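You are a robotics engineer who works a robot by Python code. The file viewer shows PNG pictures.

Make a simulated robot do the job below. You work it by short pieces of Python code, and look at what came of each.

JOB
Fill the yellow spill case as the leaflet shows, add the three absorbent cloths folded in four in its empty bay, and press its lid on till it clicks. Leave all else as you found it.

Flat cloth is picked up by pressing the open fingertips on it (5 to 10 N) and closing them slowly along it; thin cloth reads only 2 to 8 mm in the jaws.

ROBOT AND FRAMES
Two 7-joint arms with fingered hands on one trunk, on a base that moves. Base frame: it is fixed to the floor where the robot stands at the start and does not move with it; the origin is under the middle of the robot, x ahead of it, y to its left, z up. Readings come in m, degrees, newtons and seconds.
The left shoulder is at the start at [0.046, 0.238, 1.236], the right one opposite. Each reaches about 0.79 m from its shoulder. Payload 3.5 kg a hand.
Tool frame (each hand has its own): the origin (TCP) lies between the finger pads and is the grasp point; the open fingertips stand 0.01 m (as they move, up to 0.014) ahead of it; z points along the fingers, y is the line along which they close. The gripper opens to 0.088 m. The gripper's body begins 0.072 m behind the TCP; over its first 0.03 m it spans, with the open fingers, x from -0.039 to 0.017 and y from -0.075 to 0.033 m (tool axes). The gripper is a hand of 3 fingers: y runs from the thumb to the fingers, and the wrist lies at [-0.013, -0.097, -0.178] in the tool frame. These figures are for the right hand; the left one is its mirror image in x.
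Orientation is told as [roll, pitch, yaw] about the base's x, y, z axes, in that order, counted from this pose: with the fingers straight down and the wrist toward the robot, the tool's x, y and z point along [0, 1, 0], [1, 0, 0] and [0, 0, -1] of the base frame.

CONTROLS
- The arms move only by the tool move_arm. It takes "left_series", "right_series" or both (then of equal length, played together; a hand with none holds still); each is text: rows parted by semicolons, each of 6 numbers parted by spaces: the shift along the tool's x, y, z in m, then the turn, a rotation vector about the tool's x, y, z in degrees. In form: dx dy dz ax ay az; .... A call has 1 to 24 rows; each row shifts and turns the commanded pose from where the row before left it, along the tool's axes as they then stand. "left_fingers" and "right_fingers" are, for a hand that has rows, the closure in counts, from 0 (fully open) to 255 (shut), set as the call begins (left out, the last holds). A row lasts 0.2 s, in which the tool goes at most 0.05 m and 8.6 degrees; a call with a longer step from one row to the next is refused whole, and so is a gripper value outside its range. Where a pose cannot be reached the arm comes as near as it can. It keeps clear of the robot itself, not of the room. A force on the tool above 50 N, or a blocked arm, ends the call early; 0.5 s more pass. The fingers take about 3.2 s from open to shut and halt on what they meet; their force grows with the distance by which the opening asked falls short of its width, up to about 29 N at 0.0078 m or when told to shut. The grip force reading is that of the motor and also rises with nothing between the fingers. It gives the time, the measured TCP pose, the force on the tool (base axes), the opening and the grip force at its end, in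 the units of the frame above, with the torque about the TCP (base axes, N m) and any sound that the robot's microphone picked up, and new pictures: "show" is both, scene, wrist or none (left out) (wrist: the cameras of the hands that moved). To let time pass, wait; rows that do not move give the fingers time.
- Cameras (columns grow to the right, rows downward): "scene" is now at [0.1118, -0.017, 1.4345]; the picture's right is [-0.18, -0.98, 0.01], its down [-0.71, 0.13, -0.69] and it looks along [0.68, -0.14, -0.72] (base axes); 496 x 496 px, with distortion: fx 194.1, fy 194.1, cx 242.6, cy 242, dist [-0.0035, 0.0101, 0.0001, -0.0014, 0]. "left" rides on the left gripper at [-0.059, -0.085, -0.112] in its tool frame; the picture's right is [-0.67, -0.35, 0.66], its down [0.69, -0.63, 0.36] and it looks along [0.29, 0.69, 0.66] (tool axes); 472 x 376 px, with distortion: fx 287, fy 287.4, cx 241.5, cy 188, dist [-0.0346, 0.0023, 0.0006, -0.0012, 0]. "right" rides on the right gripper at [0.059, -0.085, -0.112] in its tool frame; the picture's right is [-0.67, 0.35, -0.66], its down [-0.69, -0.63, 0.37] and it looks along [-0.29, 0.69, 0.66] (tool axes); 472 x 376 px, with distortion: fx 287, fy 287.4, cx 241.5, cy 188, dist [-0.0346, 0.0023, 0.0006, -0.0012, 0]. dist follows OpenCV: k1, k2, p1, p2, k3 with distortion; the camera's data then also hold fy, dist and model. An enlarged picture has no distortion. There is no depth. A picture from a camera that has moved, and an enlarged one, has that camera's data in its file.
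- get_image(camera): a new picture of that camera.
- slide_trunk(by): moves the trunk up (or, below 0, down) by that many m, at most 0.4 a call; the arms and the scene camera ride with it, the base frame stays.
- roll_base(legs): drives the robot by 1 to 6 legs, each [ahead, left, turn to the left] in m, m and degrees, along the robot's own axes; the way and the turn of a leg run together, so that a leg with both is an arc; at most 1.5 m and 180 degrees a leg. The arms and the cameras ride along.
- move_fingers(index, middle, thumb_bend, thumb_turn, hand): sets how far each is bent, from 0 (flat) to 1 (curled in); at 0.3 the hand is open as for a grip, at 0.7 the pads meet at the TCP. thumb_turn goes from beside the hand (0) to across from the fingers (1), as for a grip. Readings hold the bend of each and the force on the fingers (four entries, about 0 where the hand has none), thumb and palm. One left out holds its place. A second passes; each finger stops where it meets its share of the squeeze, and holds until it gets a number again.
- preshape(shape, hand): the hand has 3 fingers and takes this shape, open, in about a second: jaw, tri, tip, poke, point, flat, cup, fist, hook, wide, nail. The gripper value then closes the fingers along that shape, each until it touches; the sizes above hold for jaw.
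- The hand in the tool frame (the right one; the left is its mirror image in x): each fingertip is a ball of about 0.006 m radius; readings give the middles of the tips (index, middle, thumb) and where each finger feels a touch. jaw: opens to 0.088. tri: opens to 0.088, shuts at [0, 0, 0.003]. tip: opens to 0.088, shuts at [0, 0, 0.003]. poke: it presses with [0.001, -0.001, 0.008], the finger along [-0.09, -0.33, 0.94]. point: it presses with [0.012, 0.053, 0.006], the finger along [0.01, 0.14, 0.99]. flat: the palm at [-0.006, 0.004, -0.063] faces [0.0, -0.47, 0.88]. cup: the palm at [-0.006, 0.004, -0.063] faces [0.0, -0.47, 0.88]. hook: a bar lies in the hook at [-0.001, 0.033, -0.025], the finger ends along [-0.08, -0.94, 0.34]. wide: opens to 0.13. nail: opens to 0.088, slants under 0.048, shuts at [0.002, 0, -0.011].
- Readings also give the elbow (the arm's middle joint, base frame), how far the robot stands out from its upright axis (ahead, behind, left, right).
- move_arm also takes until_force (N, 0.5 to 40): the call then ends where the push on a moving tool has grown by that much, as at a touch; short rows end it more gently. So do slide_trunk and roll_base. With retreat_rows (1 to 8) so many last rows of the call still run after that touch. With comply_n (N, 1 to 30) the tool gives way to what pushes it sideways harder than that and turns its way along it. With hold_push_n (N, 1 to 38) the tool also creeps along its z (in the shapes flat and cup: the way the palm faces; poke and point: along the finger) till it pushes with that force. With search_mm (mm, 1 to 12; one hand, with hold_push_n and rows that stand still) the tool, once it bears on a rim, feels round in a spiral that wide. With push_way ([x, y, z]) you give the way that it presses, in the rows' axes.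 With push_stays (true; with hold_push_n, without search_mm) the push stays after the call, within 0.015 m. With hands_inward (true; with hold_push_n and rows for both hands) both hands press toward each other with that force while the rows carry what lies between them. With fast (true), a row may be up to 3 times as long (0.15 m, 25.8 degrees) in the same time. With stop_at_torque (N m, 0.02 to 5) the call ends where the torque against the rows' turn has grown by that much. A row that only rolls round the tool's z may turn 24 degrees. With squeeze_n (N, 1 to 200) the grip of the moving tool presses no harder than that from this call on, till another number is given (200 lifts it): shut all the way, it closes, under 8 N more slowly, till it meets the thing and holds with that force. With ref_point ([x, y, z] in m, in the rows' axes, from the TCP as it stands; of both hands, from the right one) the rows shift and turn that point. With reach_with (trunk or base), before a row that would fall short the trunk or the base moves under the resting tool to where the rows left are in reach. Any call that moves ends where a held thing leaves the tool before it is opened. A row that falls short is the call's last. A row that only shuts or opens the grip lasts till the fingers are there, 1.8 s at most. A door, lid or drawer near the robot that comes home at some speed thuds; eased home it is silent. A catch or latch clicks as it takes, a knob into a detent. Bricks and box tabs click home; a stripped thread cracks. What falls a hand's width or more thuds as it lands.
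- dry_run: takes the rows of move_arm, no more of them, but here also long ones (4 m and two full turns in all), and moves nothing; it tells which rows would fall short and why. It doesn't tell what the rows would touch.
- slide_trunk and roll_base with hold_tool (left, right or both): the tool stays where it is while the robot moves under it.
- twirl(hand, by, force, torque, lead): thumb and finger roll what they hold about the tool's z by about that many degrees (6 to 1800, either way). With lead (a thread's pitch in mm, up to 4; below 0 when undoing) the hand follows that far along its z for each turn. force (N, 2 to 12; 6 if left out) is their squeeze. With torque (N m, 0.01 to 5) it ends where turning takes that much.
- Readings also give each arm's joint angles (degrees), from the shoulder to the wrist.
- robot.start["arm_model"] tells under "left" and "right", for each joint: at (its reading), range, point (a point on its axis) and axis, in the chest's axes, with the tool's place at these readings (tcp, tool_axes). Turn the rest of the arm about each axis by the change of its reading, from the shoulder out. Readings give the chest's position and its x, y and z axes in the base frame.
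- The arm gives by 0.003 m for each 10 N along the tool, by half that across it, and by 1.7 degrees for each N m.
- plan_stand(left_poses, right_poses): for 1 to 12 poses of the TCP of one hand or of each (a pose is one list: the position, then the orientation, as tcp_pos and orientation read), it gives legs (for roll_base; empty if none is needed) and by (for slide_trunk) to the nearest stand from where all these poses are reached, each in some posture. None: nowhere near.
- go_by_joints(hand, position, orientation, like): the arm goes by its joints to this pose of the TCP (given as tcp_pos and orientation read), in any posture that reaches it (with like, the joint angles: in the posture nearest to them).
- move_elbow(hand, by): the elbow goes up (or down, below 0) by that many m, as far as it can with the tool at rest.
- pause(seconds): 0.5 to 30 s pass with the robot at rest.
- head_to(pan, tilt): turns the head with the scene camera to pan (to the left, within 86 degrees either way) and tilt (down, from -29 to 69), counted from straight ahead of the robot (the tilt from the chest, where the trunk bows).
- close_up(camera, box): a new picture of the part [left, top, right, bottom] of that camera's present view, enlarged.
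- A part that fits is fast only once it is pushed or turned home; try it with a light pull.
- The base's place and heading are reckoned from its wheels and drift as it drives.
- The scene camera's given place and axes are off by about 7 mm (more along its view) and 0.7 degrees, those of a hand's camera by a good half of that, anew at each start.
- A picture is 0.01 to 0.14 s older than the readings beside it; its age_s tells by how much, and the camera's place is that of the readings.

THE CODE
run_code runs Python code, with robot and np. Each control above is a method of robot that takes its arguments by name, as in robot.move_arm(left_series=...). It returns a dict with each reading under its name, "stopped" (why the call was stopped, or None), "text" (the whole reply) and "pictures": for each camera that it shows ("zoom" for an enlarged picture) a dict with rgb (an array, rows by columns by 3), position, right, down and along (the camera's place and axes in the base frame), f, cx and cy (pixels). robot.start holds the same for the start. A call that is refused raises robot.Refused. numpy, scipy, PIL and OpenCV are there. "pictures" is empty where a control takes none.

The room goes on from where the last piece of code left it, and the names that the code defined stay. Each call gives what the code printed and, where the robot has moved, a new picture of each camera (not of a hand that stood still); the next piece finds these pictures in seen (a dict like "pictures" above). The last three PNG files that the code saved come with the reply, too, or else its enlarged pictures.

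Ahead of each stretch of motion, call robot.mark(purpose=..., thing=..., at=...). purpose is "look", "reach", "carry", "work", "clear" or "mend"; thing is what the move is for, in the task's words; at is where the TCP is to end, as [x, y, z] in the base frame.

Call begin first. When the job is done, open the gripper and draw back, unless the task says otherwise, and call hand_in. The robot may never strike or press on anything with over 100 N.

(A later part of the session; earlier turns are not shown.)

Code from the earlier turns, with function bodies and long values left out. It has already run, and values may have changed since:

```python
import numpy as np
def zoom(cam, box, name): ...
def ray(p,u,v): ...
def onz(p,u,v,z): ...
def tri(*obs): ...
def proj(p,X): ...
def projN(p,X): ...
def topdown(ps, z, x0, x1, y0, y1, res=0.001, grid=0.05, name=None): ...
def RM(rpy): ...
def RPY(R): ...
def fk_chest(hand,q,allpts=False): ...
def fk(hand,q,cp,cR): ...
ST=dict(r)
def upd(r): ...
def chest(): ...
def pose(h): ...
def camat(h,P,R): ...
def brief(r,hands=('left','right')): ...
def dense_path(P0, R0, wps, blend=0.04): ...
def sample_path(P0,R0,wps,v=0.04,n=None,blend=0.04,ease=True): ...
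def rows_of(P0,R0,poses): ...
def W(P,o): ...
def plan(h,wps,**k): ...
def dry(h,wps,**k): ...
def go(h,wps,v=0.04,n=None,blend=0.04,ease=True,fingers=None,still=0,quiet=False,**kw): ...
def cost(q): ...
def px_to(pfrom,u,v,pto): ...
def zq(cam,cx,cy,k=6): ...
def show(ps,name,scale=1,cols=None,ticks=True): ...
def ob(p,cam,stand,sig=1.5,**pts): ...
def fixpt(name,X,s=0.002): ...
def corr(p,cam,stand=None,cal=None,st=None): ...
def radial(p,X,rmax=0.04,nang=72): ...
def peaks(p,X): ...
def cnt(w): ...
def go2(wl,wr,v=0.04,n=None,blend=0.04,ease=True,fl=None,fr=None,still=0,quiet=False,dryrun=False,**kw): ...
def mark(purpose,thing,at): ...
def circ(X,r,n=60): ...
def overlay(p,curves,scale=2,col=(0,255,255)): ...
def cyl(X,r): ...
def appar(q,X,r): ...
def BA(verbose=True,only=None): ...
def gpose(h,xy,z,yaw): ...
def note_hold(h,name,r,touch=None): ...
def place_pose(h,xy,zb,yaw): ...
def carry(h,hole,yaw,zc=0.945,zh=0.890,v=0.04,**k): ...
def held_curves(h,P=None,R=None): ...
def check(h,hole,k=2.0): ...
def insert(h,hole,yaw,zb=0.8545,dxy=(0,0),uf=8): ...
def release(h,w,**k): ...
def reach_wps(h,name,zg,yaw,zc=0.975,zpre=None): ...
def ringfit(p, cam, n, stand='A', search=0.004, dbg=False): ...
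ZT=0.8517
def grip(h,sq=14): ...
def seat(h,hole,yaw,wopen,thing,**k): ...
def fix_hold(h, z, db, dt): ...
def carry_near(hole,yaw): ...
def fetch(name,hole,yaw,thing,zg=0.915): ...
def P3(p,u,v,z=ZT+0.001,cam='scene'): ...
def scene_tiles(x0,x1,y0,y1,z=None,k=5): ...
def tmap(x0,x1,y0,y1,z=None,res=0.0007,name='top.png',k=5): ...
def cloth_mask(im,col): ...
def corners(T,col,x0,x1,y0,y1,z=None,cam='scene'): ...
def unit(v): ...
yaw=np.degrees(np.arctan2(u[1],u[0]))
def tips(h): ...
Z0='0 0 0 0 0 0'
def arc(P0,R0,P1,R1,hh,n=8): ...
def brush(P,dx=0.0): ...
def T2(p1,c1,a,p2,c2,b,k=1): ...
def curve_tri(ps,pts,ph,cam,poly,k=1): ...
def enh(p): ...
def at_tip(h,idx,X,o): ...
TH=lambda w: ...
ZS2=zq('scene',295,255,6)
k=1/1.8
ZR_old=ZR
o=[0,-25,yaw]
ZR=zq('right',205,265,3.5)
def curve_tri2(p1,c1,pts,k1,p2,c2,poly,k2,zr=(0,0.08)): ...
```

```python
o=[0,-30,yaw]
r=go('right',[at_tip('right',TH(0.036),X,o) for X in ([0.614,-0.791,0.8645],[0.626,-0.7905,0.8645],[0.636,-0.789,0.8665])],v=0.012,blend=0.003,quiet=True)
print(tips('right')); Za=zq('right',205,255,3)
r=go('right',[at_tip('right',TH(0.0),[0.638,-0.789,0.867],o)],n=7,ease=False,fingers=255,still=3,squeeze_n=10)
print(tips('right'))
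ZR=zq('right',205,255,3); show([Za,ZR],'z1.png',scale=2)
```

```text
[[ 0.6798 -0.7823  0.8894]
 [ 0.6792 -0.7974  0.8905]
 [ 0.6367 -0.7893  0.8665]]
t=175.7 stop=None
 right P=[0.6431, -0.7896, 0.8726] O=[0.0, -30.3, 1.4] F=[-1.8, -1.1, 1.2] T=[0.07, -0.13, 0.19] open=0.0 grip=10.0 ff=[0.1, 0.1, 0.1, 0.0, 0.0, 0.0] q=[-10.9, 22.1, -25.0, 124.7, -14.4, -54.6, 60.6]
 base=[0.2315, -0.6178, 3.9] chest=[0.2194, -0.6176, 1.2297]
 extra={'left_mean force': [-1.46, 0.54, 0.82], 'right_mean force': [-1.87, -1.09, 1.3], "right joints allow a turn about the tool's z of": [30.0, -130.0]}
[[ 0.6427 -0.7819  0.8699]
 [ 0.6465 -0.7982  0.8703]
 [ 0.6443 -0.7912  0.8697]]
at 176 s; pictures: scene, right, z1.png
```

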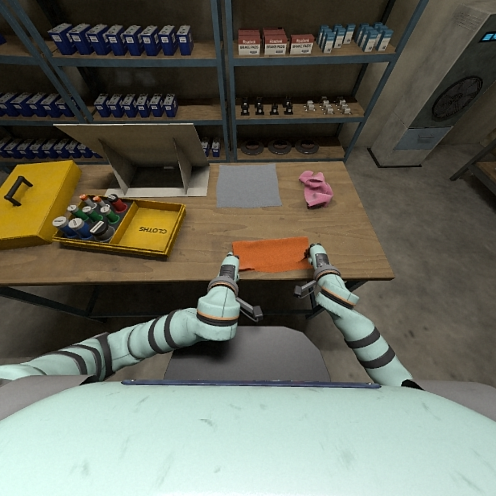

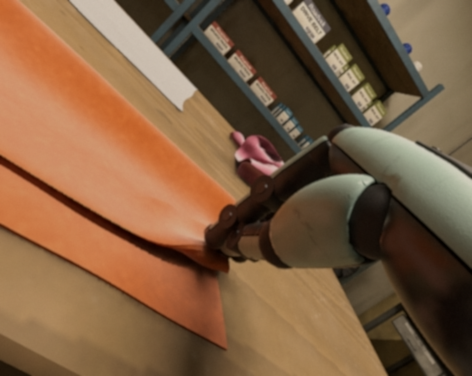

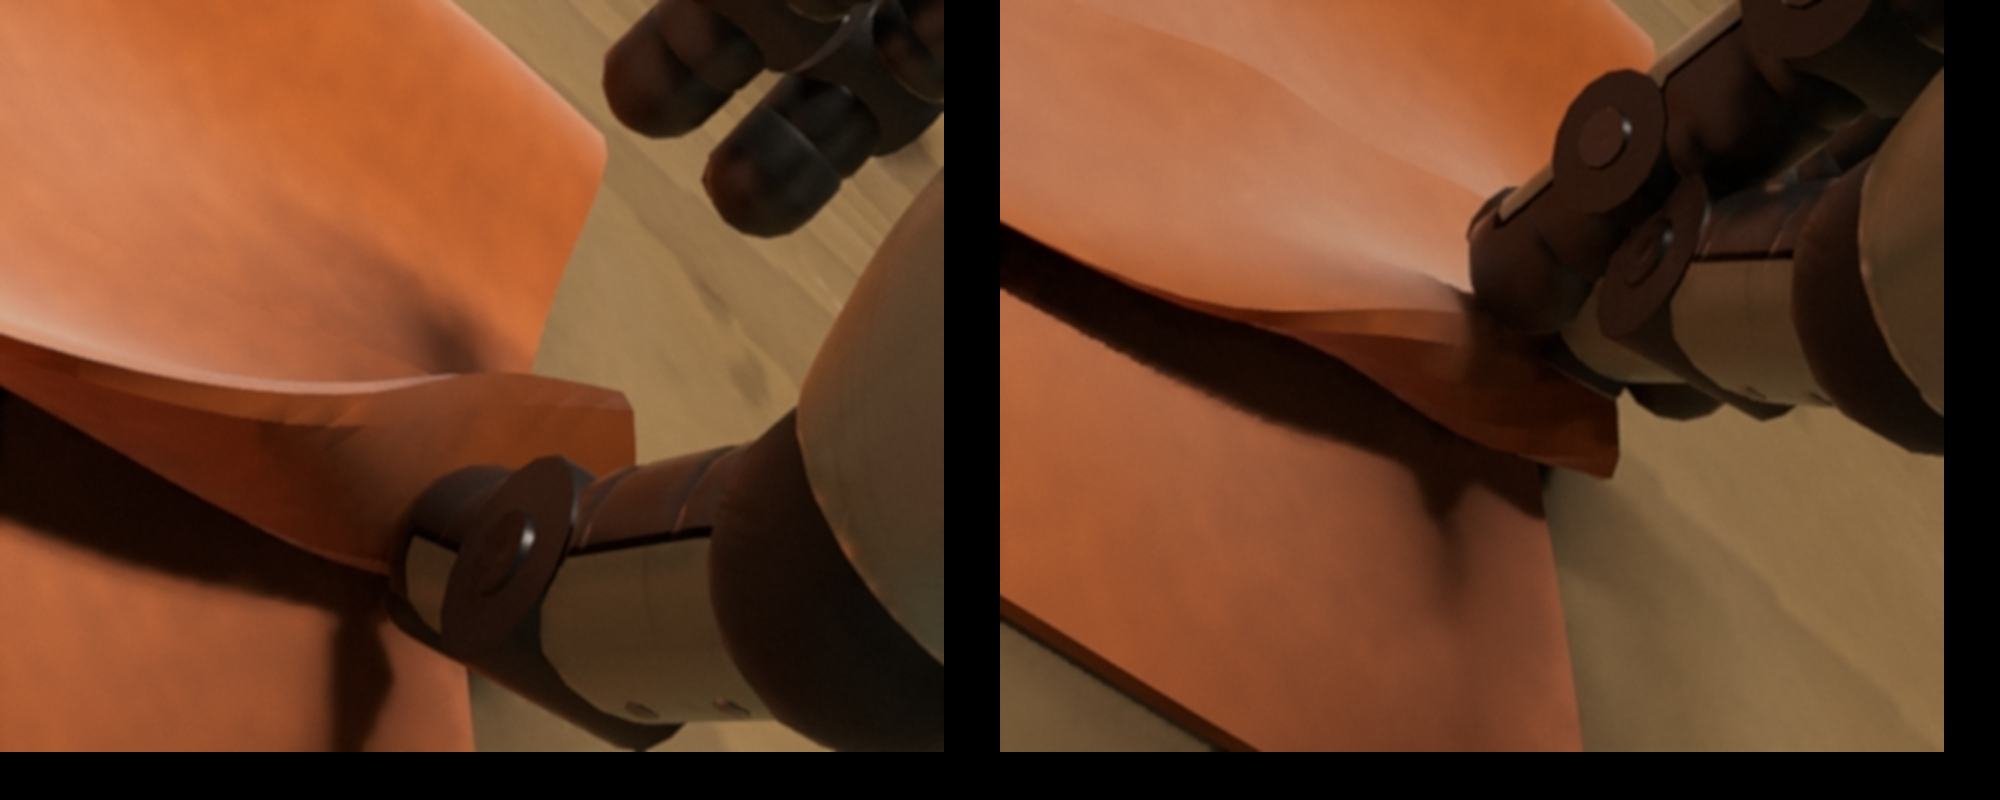

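```python
P,R=pose('right')
r=go('right',[(P+[-0.004,0,0.02],R)],v=0.01,still=1)
print(tips('right'))
ZR=zq('right',205,265,3); show([ZR,enh(ZR)],'z1.png',scale=2)
```

```text
t=177.3 stop=None
 right P=[0.639, -0.7897, 0.8929] O=[0.0, -30.3, 1.4] F=[-1.5, -1.2, 1.2] T=[-0.02, -0.11, -0.06] open=0.0 grip=3.1 ff=[0.0, 0.1, 0.0, 0.0, 0.0, 0.0] q=[-11.0, 22.2, -24.5, 128.9, -10.8, -58.6, 58.8]
 base=[0.2315, -0.6178, 3.9] chest=[0.2194, -0.6176, 1.2297]
 extra={"right joints allow a turn about the tool's z of": [30.0, -120.0]}
[[ 0.6405 -0.7844  0.8901]
 [ 0.6445 -0.7997  0.8916]
 [ 0.6374 -0.7918  0.8902]]
at 178 s; pictures: scene, right, z1.png
```

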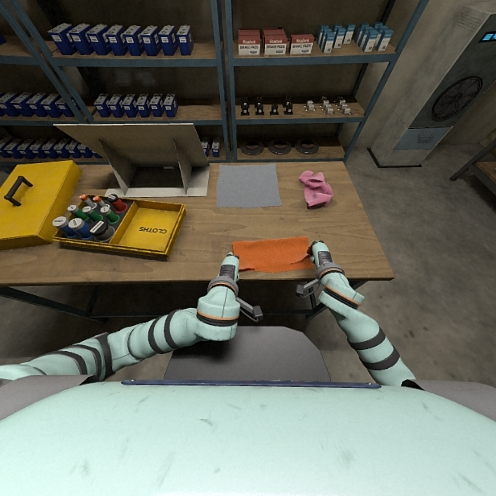

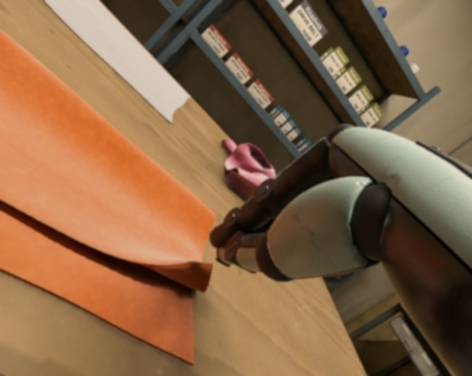

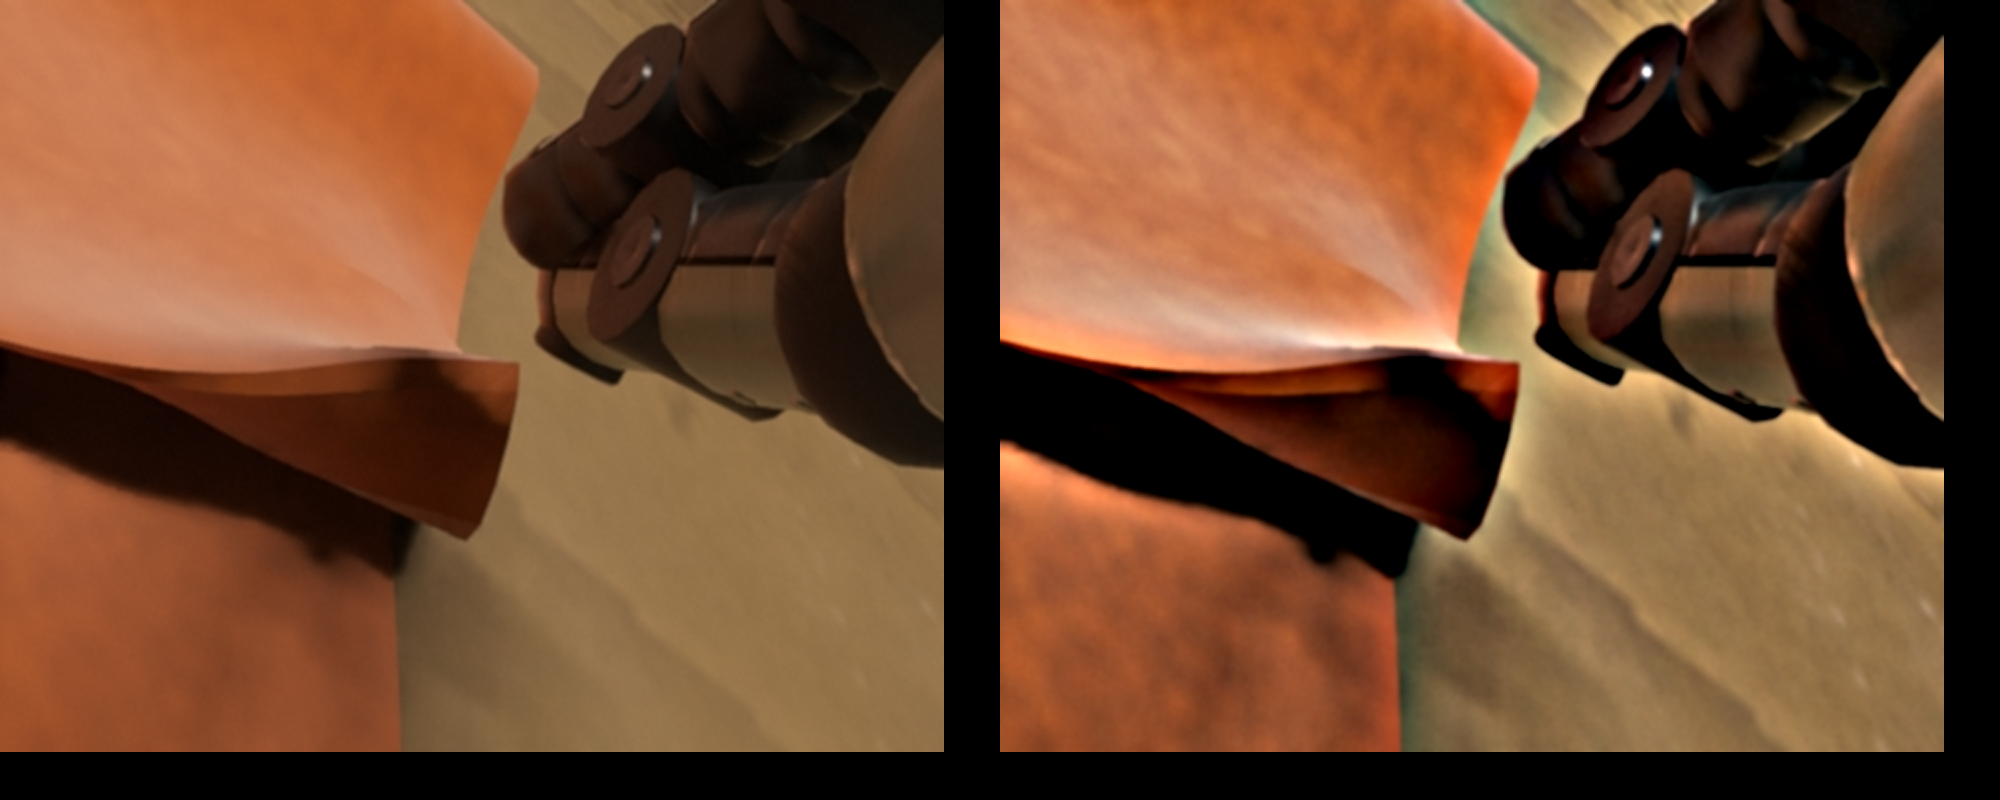

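```python
mark('mend','hem of the orange cloth',[0.632,-0.783,0.864])
wl=[W([0.588,-0.597,0.905],[0,-5,yaw+3]),W([0.592,-0.598,0.864],[0,-2,yaw+3])]
wr=[W([0.634,-0.784,0.897],[0,-8,yaw+3]),W([0.633,-0.783,0.864],[0,-2,yaw+3])]
r=go2(wl,wr,v=0.015,blend=0.008,fl=cnt(0.038),fr=cnt(0.038),squeeze_n=200,quiet=True); brief(r)
Za=zq('left',280,245,2.2);Zb=zq('right',200,245,2.2)
r=upd(robot.move_arm(left_series=';'.join([Z0]*10),right_series=';'.join([Z0]*10),left_fingers=255,right_fingers=255)); brief(r)
print(tips('left'),tips('right'))
show([Za,Zb,zq('left',280,245,2.2),zq('right',200,245,2.2)],'z1.png',scale=1.8,cols=2)
```

```text
t=180.9 stop=None
 left P=[0.5928, -0.5984, 0.864] O=[-0.4, -2.0, 4.5] F=[-1.0, 1.6, 0.5] T=[-0.28, 0.02, -0.05] open=0.0363 grip=0.0 ff=[0.0, 0.0, 0.0, 0.0, 0.0, 0.1] q=[18.4, 6.0, -50.9, 112.6, 21.0, -115.8, 92.7]
 right P=[0.6335, -0.7827, 0.8641] O=[0.1, -2.3, 4.7] F=[-1.1, -0.1, 0.5] T=[-0.06, -0.27, 0.24] open=0.037 grip=0.0 ff=[0.1, 0.0, 0.1, 0.1, 0.0, 0.0] q=[1.2, 17.5, -17.7, 125.2, 30.4, -96.4, 53.2]
 base=[0.2315, -0.6178, 3.9] chest=[0.2201, -0.6177, 1.2296]
 extra={"left joints allow a turn about the tool's z of": [320.0, -20.0], "right joints allow a turn about the tool's z of": [50.0, -300.0]}
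t=184.8 stop=None
 left P=[0.5922, -0.5985, 0.8653] O=[-0.6, -2.1, 4.5] F=[-1.6, 0.8, 5.3] T=[-0.31, 0.15, -0.14] open=0.0 grip=29.8 ff=[0.0, 0.1, 0.1, 0.0, 0.0, 0.0] q=[18.4, 6.0, -50.8, 112.7, 21.1, -115.8, 92.7]
 right P=[0.6328, -0.7832, 0.8646] O=[0.1, -1.8, 4.8] F=[-0.8, 1.1, 1.8] T=[-0.07, -0.1, 0.09] open=0.0 grip=29.7 ff=[0.0, 0.1, 0.0, 0.0, 0.0, 0.0] q=[1.6, 18.1, -17.8, 125.1, 31.4, -97.1, 54.0]
 base=[0.2315, -0.6178, 3.9] chest=[0.2192, -0.6178, 1.2298]
 extra={'left_mean force': [-1.21, 1.31, 3.32], 'right_mean force': [-0.78, 0.51, 1.63], "left joints allow a turn about the tool's z of": [320.0, -20.0], "right joints allow a turn about the tool's z of": [50.0, -300.0]}
[[ 0.5945 -0.6049  0.8621]
 [ 0.5934 -0.5896  0.8617]
 [ 0.5866 -0.5982  0.8604]] [[ 0.6324 -0.7773  0.8611]
 [ 0.6338 -0.7931  0.8618]
 [ 0.6254 -0.7851  0.8621]]
at 185 s; pictures: scene, right, left, z1.png
```

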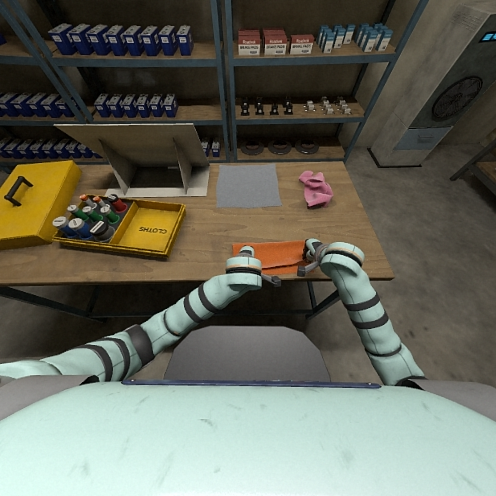

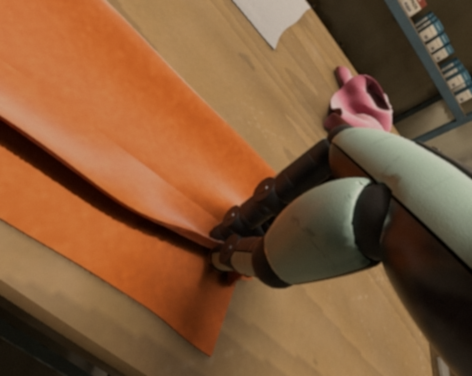

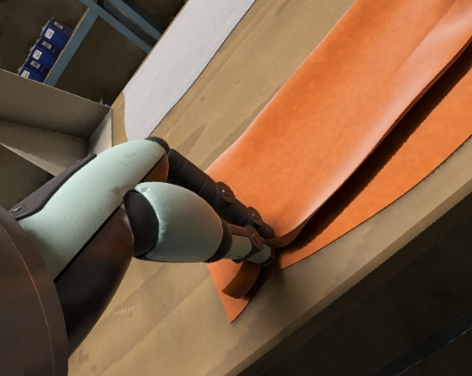

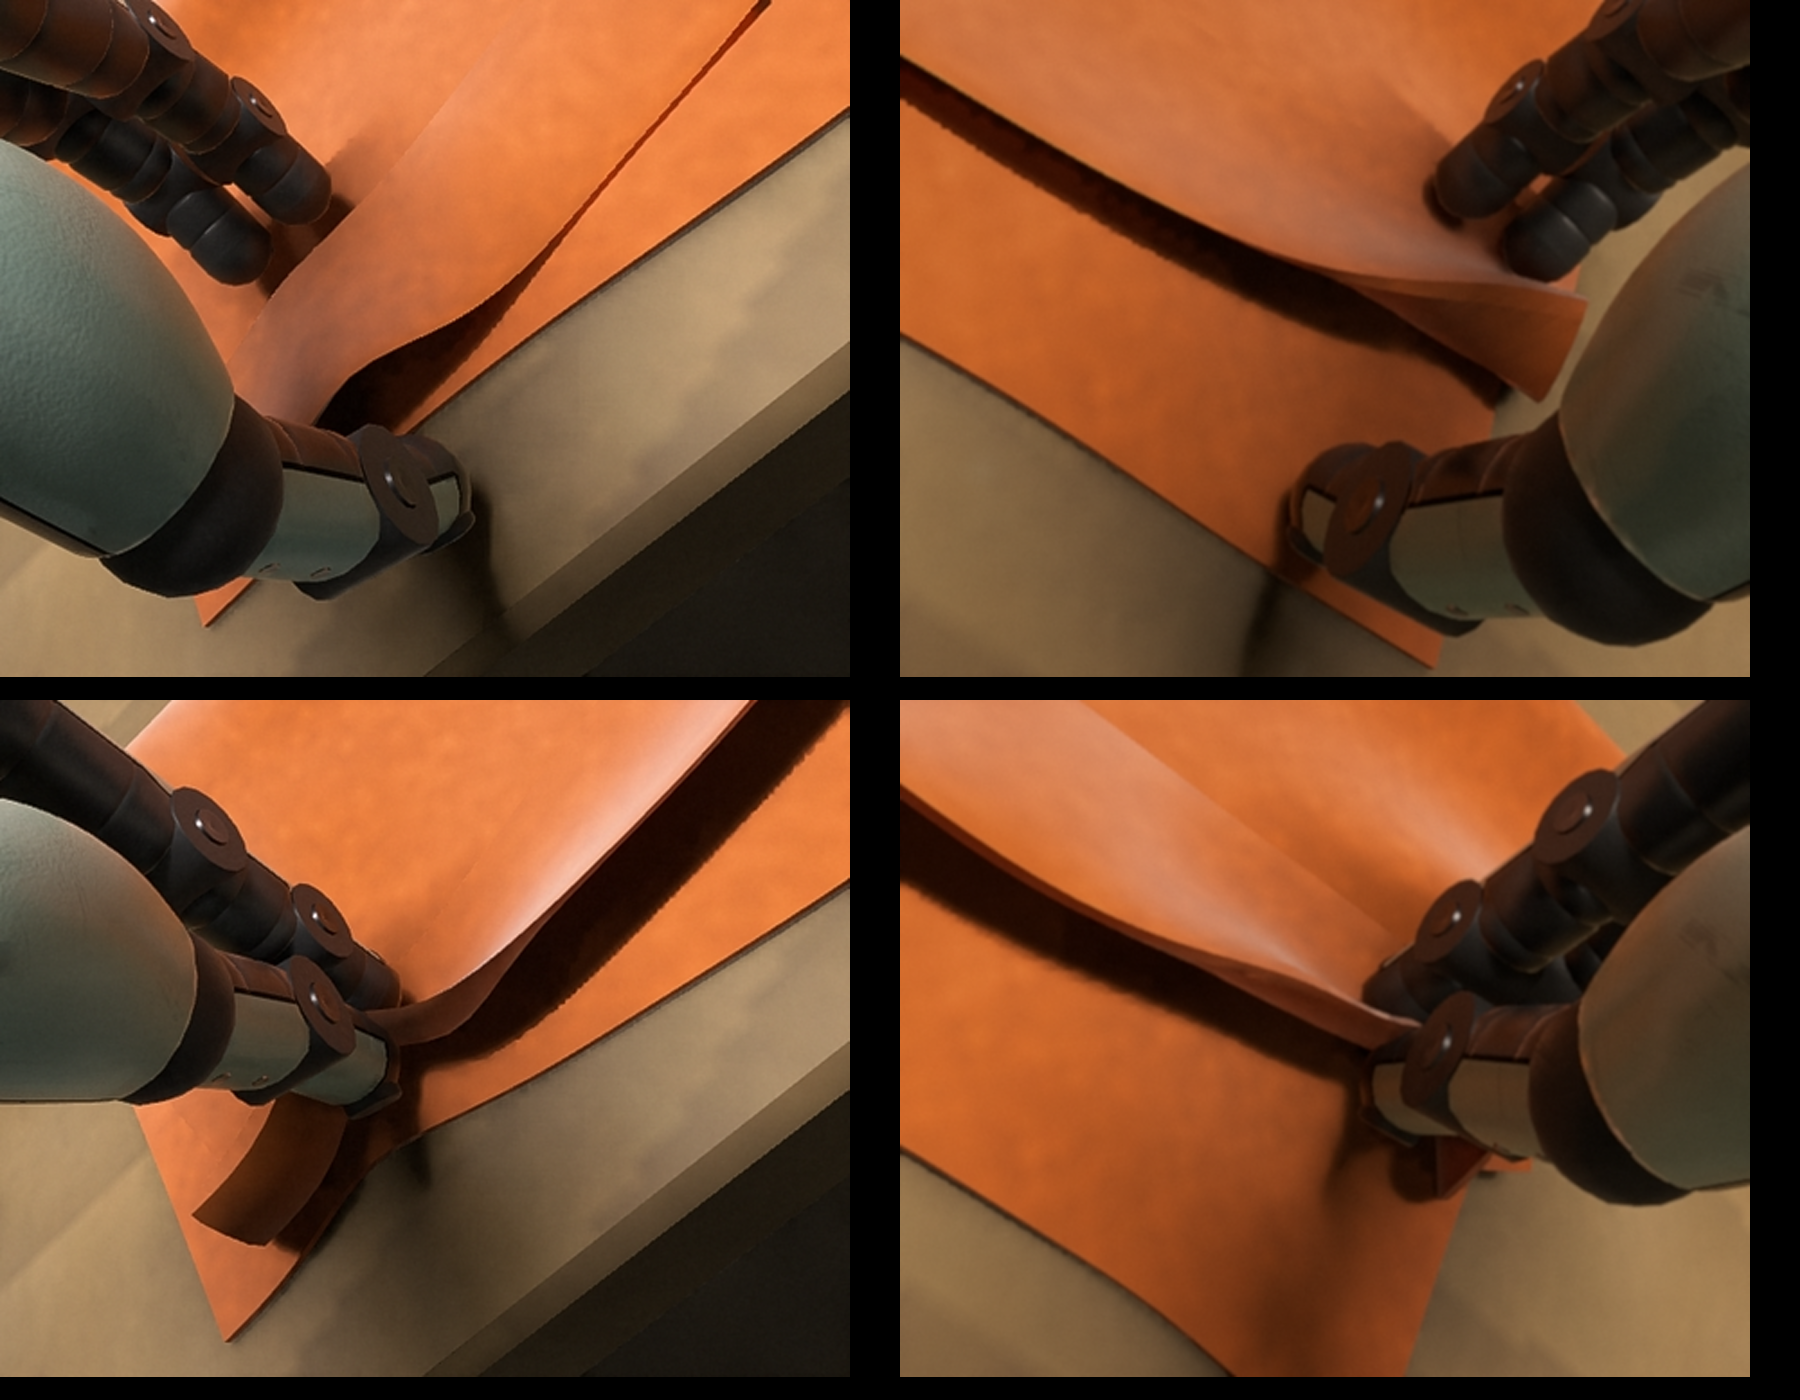

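```python
yw=yaw+4
wl=arc(*pose('left'),[0.782,-0.583,ZT+0.04],RM([0,0,yw]),0.07); wr=arc(*pose('right'),[0.803,-0.768,ZT+0.04],RM([0,0,yw]),0.065)
mark('mend','lay the orange cloth open',[0.803,-0.768,ZT+0.04])
r=go2(wl,wr,v=0.025,blend=0.012,still=2)
T=tmap(0.5,0.9,-0.9,-0.48,res=0.0006)
show([zq('left',310,220,1.4),zq('right',170,220,1.4)],'pinch.png',scale=2)
```

```text
t=188.1 stop=None
 left P=[0.7825, -0.5824, 0.8896] O=[0.4, 0.1, 5.7] F=[-1.8, 1.6, 0.6] T=[-0.26, 0.03, -0.17] open=0.0 grip=29.0 ff=[0.0, 0.0, 0.0, 0.0, 0.0, 0.0] q=[51.5, 10.0, -45.5, 76.1, 39.3, -95.9, 86.7]
 right P=[0.804, -0.7687, 0.8917] O=[0.2, -0.3, 5.0] F=[0.1, -1.0, 0.1] T=[-0.01, 0.01, 0.27] open=0.0 grip=29.4 ff=[0.0, 0.0, 0.1, 0.1, 0.0, 0.1] q=[31.4, 15.5, -11.7, 90.7, 37.6, -92.9, 47.5]
 base=[0.2315, -0.6178, 3.9] chest=[0.222, -0.6176, 1.2296]
 extra={'left_mean force': [-1.59, 1.75, 0.66], 'right_mean force': [-0.02, -0.91, 0.04], "left joints allow a turn about the tool's z of": [100.0, -60.0], "right joints allow a turn about the tool's z of": [110.0, -110.0]}
at 188 s; pictures: scene, right, left, top.png, pinch.png
```

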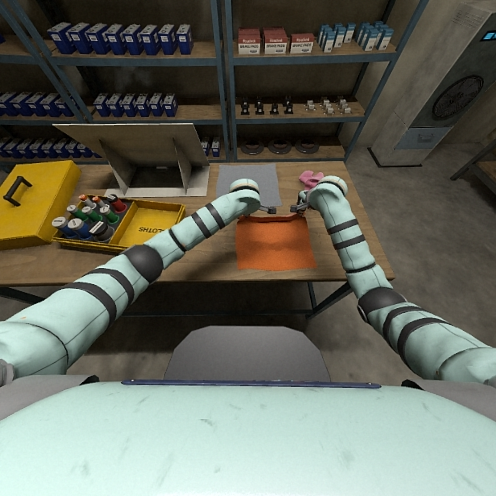

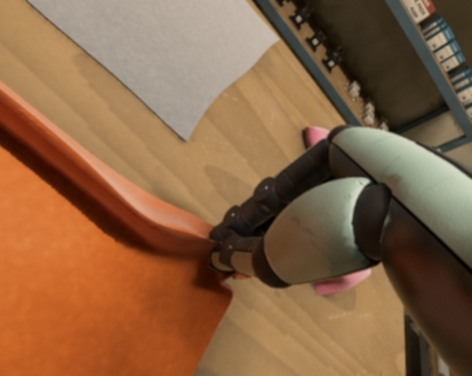

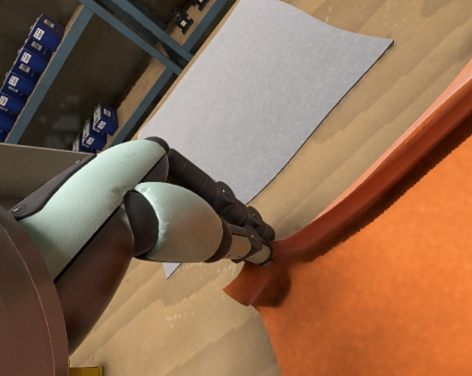

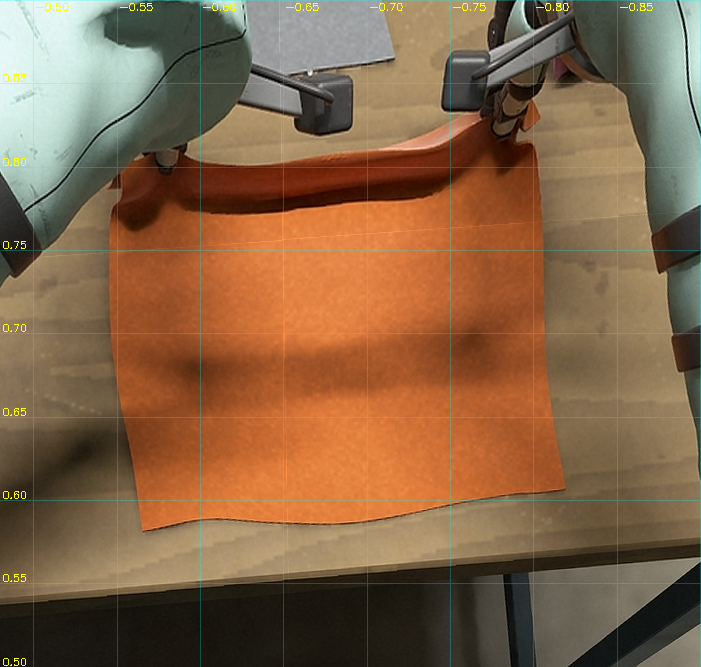

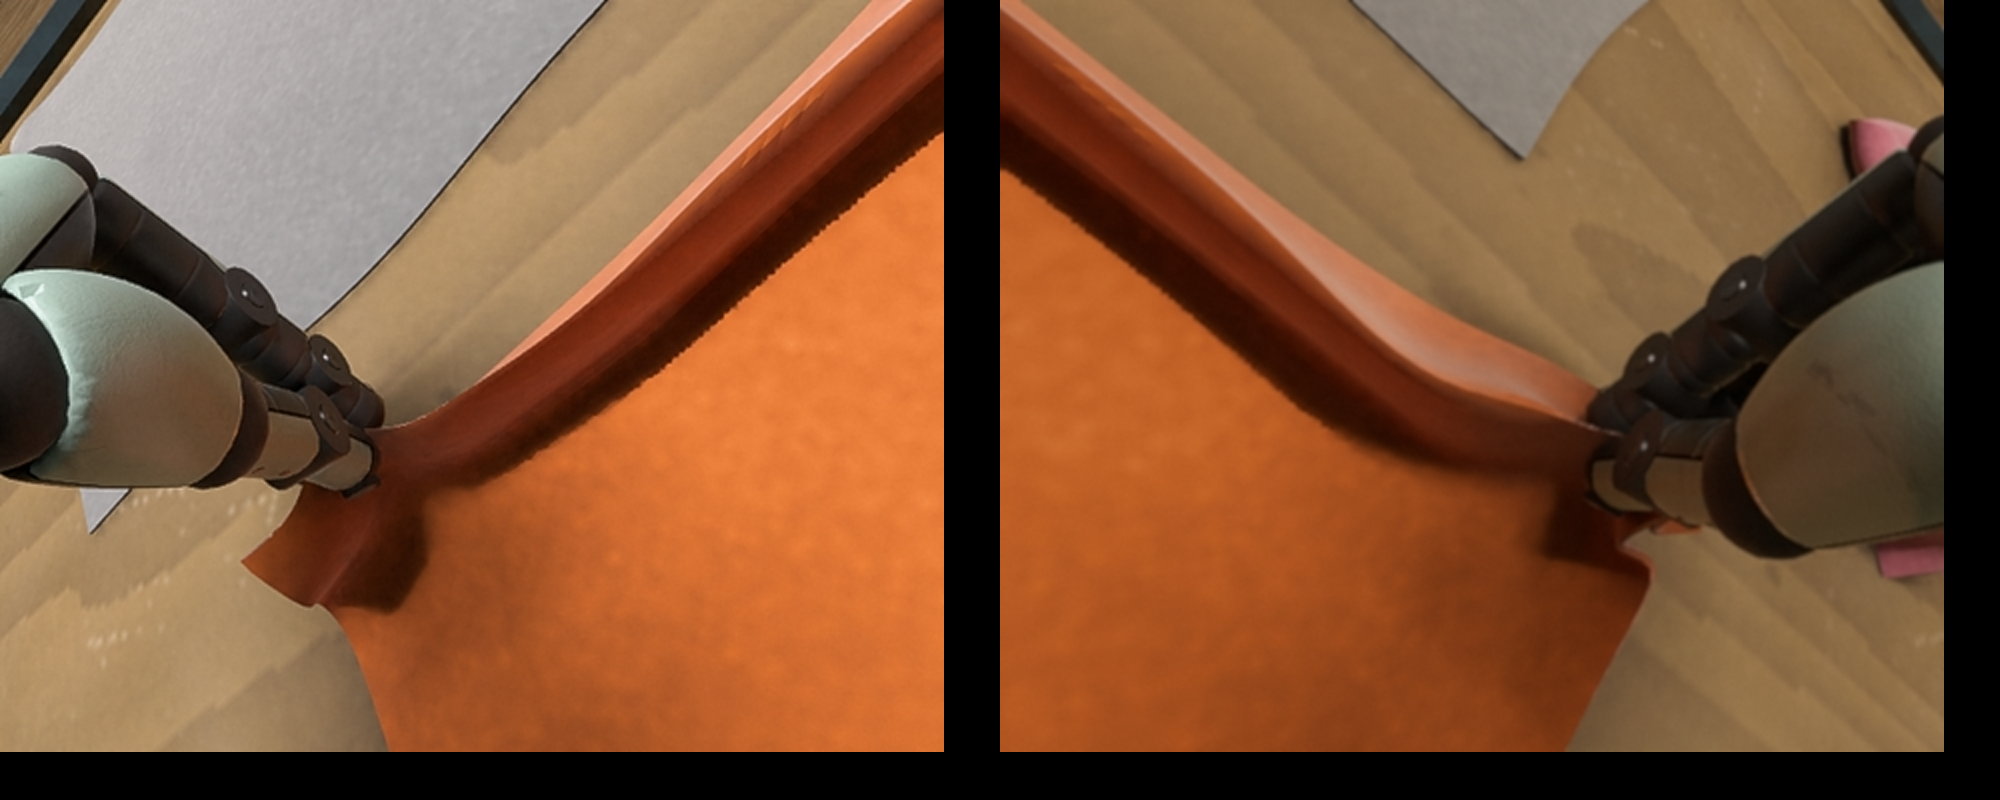

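```python
Pl,Rl=pose('left');Pr,Rr=pose('right')
mark('mend','smooth the ridge of the orange cloth',[0.806,-0.768,0.861])
r=go2([W([0.785,Pl[1],0.8635],[0,-2,yw])],[W([0.806,Pr[1],0.8635],[0,-2,yw])],v=0.012,quiet=True)
r=upd(robot.move_arm(left_series=';'.join([Z0]*3),right_series=';'.join([Z0]*3),hold_push_n=6))
r=upd(robot.move_arm(left_series=';'.join([Z0]*9),right_series=';'.join([Z0]*9),hold_push_n=6,left_fingers=cnt(0.046),right_fingers=cnt(0.046))); brief(r)
T=tmap(0.5,0.9,-0.9,-0.48,res=0.0006)
show([zq('left',310,220,1.4),zq('right',170,220,1.4)],'pinch.png',scale=2)
```

```text
t=194.6 stop=None
 left P=[0.785, -0.5821, 0.8611] O=[0.0, -1.6, 5.6] F=[-1.0, 2.0, 7.8] T=[-0.29, 0.37, -0.22] open=0.0479 grip=0.1 ff=[0.1, 0.0, 0.1, 0.0, 0.1, 0.1] q=[50.3, 9.7, -48.3, 72.3, 34.0, -88.0, 86.0]
 right P=[0.8053, -0.7692, 0.8623] O=[-0.4, -1.7, 5.5] F=[0.6, -0.9, 5.6] T=[0.06, -0.03, 0.11] open=0.0447 grip=0.1 ff=[0.0, 0.0, 0.0, 0.0, 0.0, 0.1] q=[29.8, 16.0, -14.0, 87.0, 33.5, -84.1, 44.9]
 base=[0.2315, -0.6178, 3.9] chest=[0.2199, -0.6175, 1.2296]
 extra={'left_mean force': [-0.64, 2.08, 5.95], 'right_mean force': [-1.0, -1.02, 6.27], "left joints allow a turn about the tool's z of": [100.0, -60.0], "right joints allow a turn about the tool's z of": [110.0, -100.0]}
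at 195 s; pictures: scene, right, left, top.png, pinch.png
```

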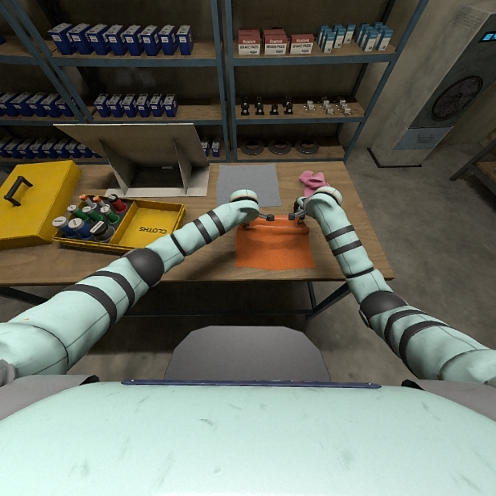

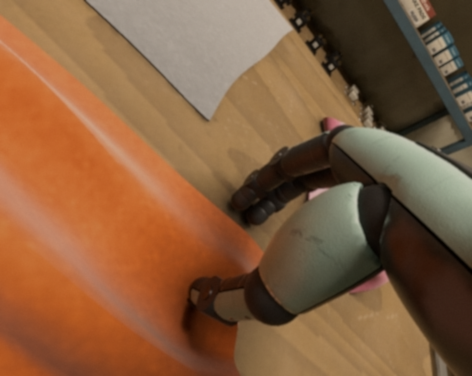

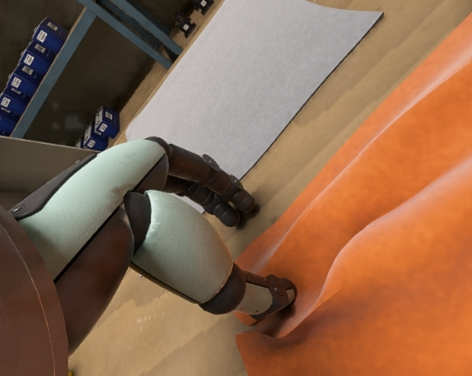

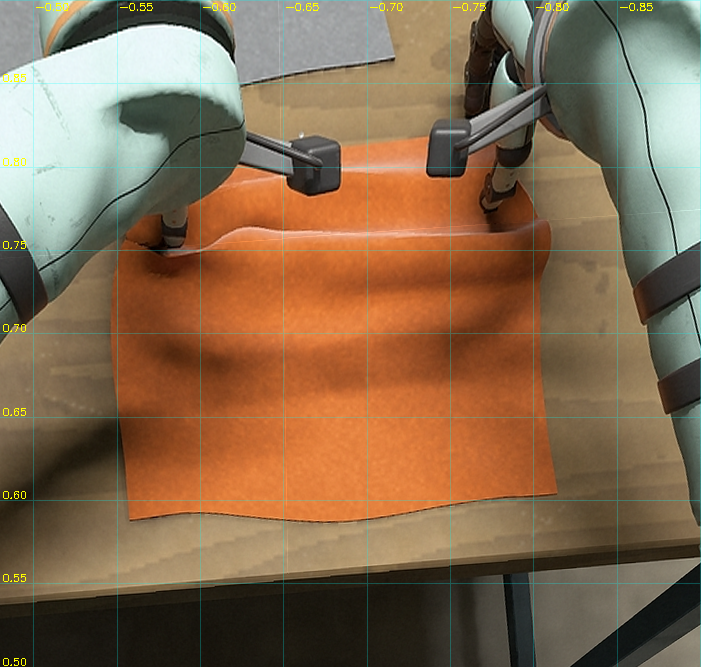

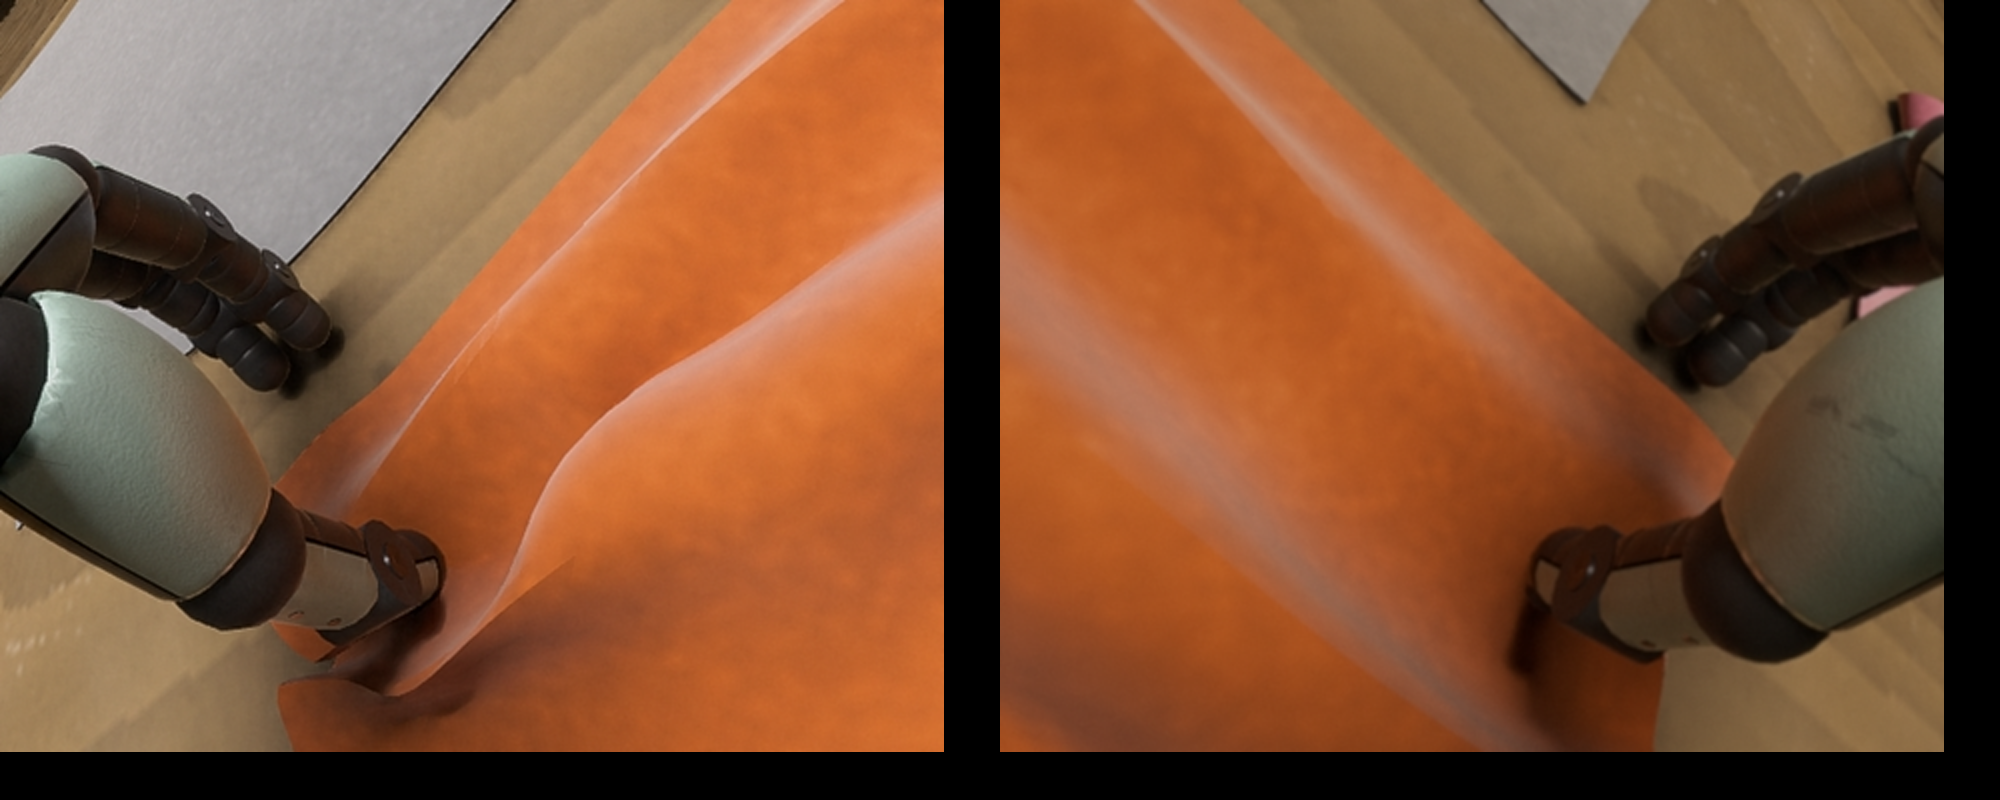

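```python
tl_=tips('left')[2];tr_=tips('right')[2]
thl=np.array(ST['left_fingertips'][2]);thr=np.array(ST['right_fingertips'][2])
uu=np.array([np.cos(np.radians(yw)),np.sin(np.radians(yw)),0]); o=[0,-10,yw]
r=go2([at_tip('left',thl,tl_+0.008*uu-[0,0,0.001],o),at_tip('left',thl,tl_+0.036*uu-[0,0,0.001],o)],[at_tip('right',thr,tr_+0.006*uu-[0,0,0.001],o),at_tip('right',thr,tr_+0.028*uu-[0,0,0.001],o)],v=0.012,blend=0.004)
Pl,Rl=pose('left');Pr,Rr=pose('right')
mark('reach','middle line of the orange cloth',[0.735,-0.785,0.885])
r=go2([(Pl+[0,0,0.025],Rl),W([0.718,-0.572,0.888],[0,-2,yaw+2])],[(Pr+[0,0,0.025],Rr),W([0.735,-0.785,0.888],[0,-2,yaw+2])],v=0.025,blend=0.012,fl=cnt(0.037),fr=cnt(0.037),still=1)
T=tmap(0.5,0.9,-0.9,-0.48,res=0.0006)
show([zq('left',290,170,1.2),zq('right',190,170,1.2)],'pinch.png',scale=2)
```

```text
t=196.9 stop=None
 left P=[0.8182, -0.5801, 0.8657] O=[-0.3, -9.9, 5.3] F=[-3.5, 1.5, 8.4] T=[-0.43, 0.2, -0.27] open=0.0482 grip=0.1 ff=[0.0, 0.0, 0.0, 0.0, 0.0, 0.1] q=[52.5, 9.8, -51.1, 67.1, 24.6, -77.8, 86.8]
 right P=[0.8312, -0.7659, 0.8668] O=[0.0, -9.9, 5.6] F=[-3.7, -0.3, 7.5] T=[-0.32, -0.06, 0.05] open=0.0442 grip=0.0 ff=[0.0, 0.0, 0.1, 0.0, 0.1, 0.1] q=[30.1, 16.9, -15.8, 84.4, 26.4, -71.1, 43.1]
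 base=[0.2315, -0.6178, 3.9] chest=[0.2185, -0.6176, 1.2296]
 extra={"left joints allow a turn about the tool's z of": [60.0, -50.0], "right joints allow a turn about the tool's z of": [110.0, -100.0]}
t=199.0 stop=None
 left P=[0.7194, -0.5707, 0.8831] O=[0.0, -2.4, 3.6] F=[-1.5, 1.2, 1.3] T=[-0.03, 0.06, -0.17] open=0.037 grip=0.1 ff=[0.0, 0.1, 0.1, 0.1, 0.0, 0.0] q=[40.4, 14.2, -47.0, 95.2, 36.0, -103.3, 90.7]
 right P=[0.7363, -0.7855, 0.8841] O=[0.0, -2.4, 3.8] F=[-0.9, -0.9, 0.1] T=[0.15, -0.25, 0.13] open=0.036 grip=0.1 ff=[0.0, 0.1, 0.1, 0.0, 0.0, 0.1] q=[18.1, 15.3, -11.3, 107.9, 35.0, -96.4, 49.4]
 base=[0.2315, -0.6178, 3.9] chest=[0.2212, -0.6176, 1.2291]
 extra={"left joints allow a turn about the tool's z of": [150.0, -50.0], "right joints allow a turn about the tool's z of": [50.0, -280.0]}
at 199 s; pictures: scene, right, left, top.png, pinch.png
```

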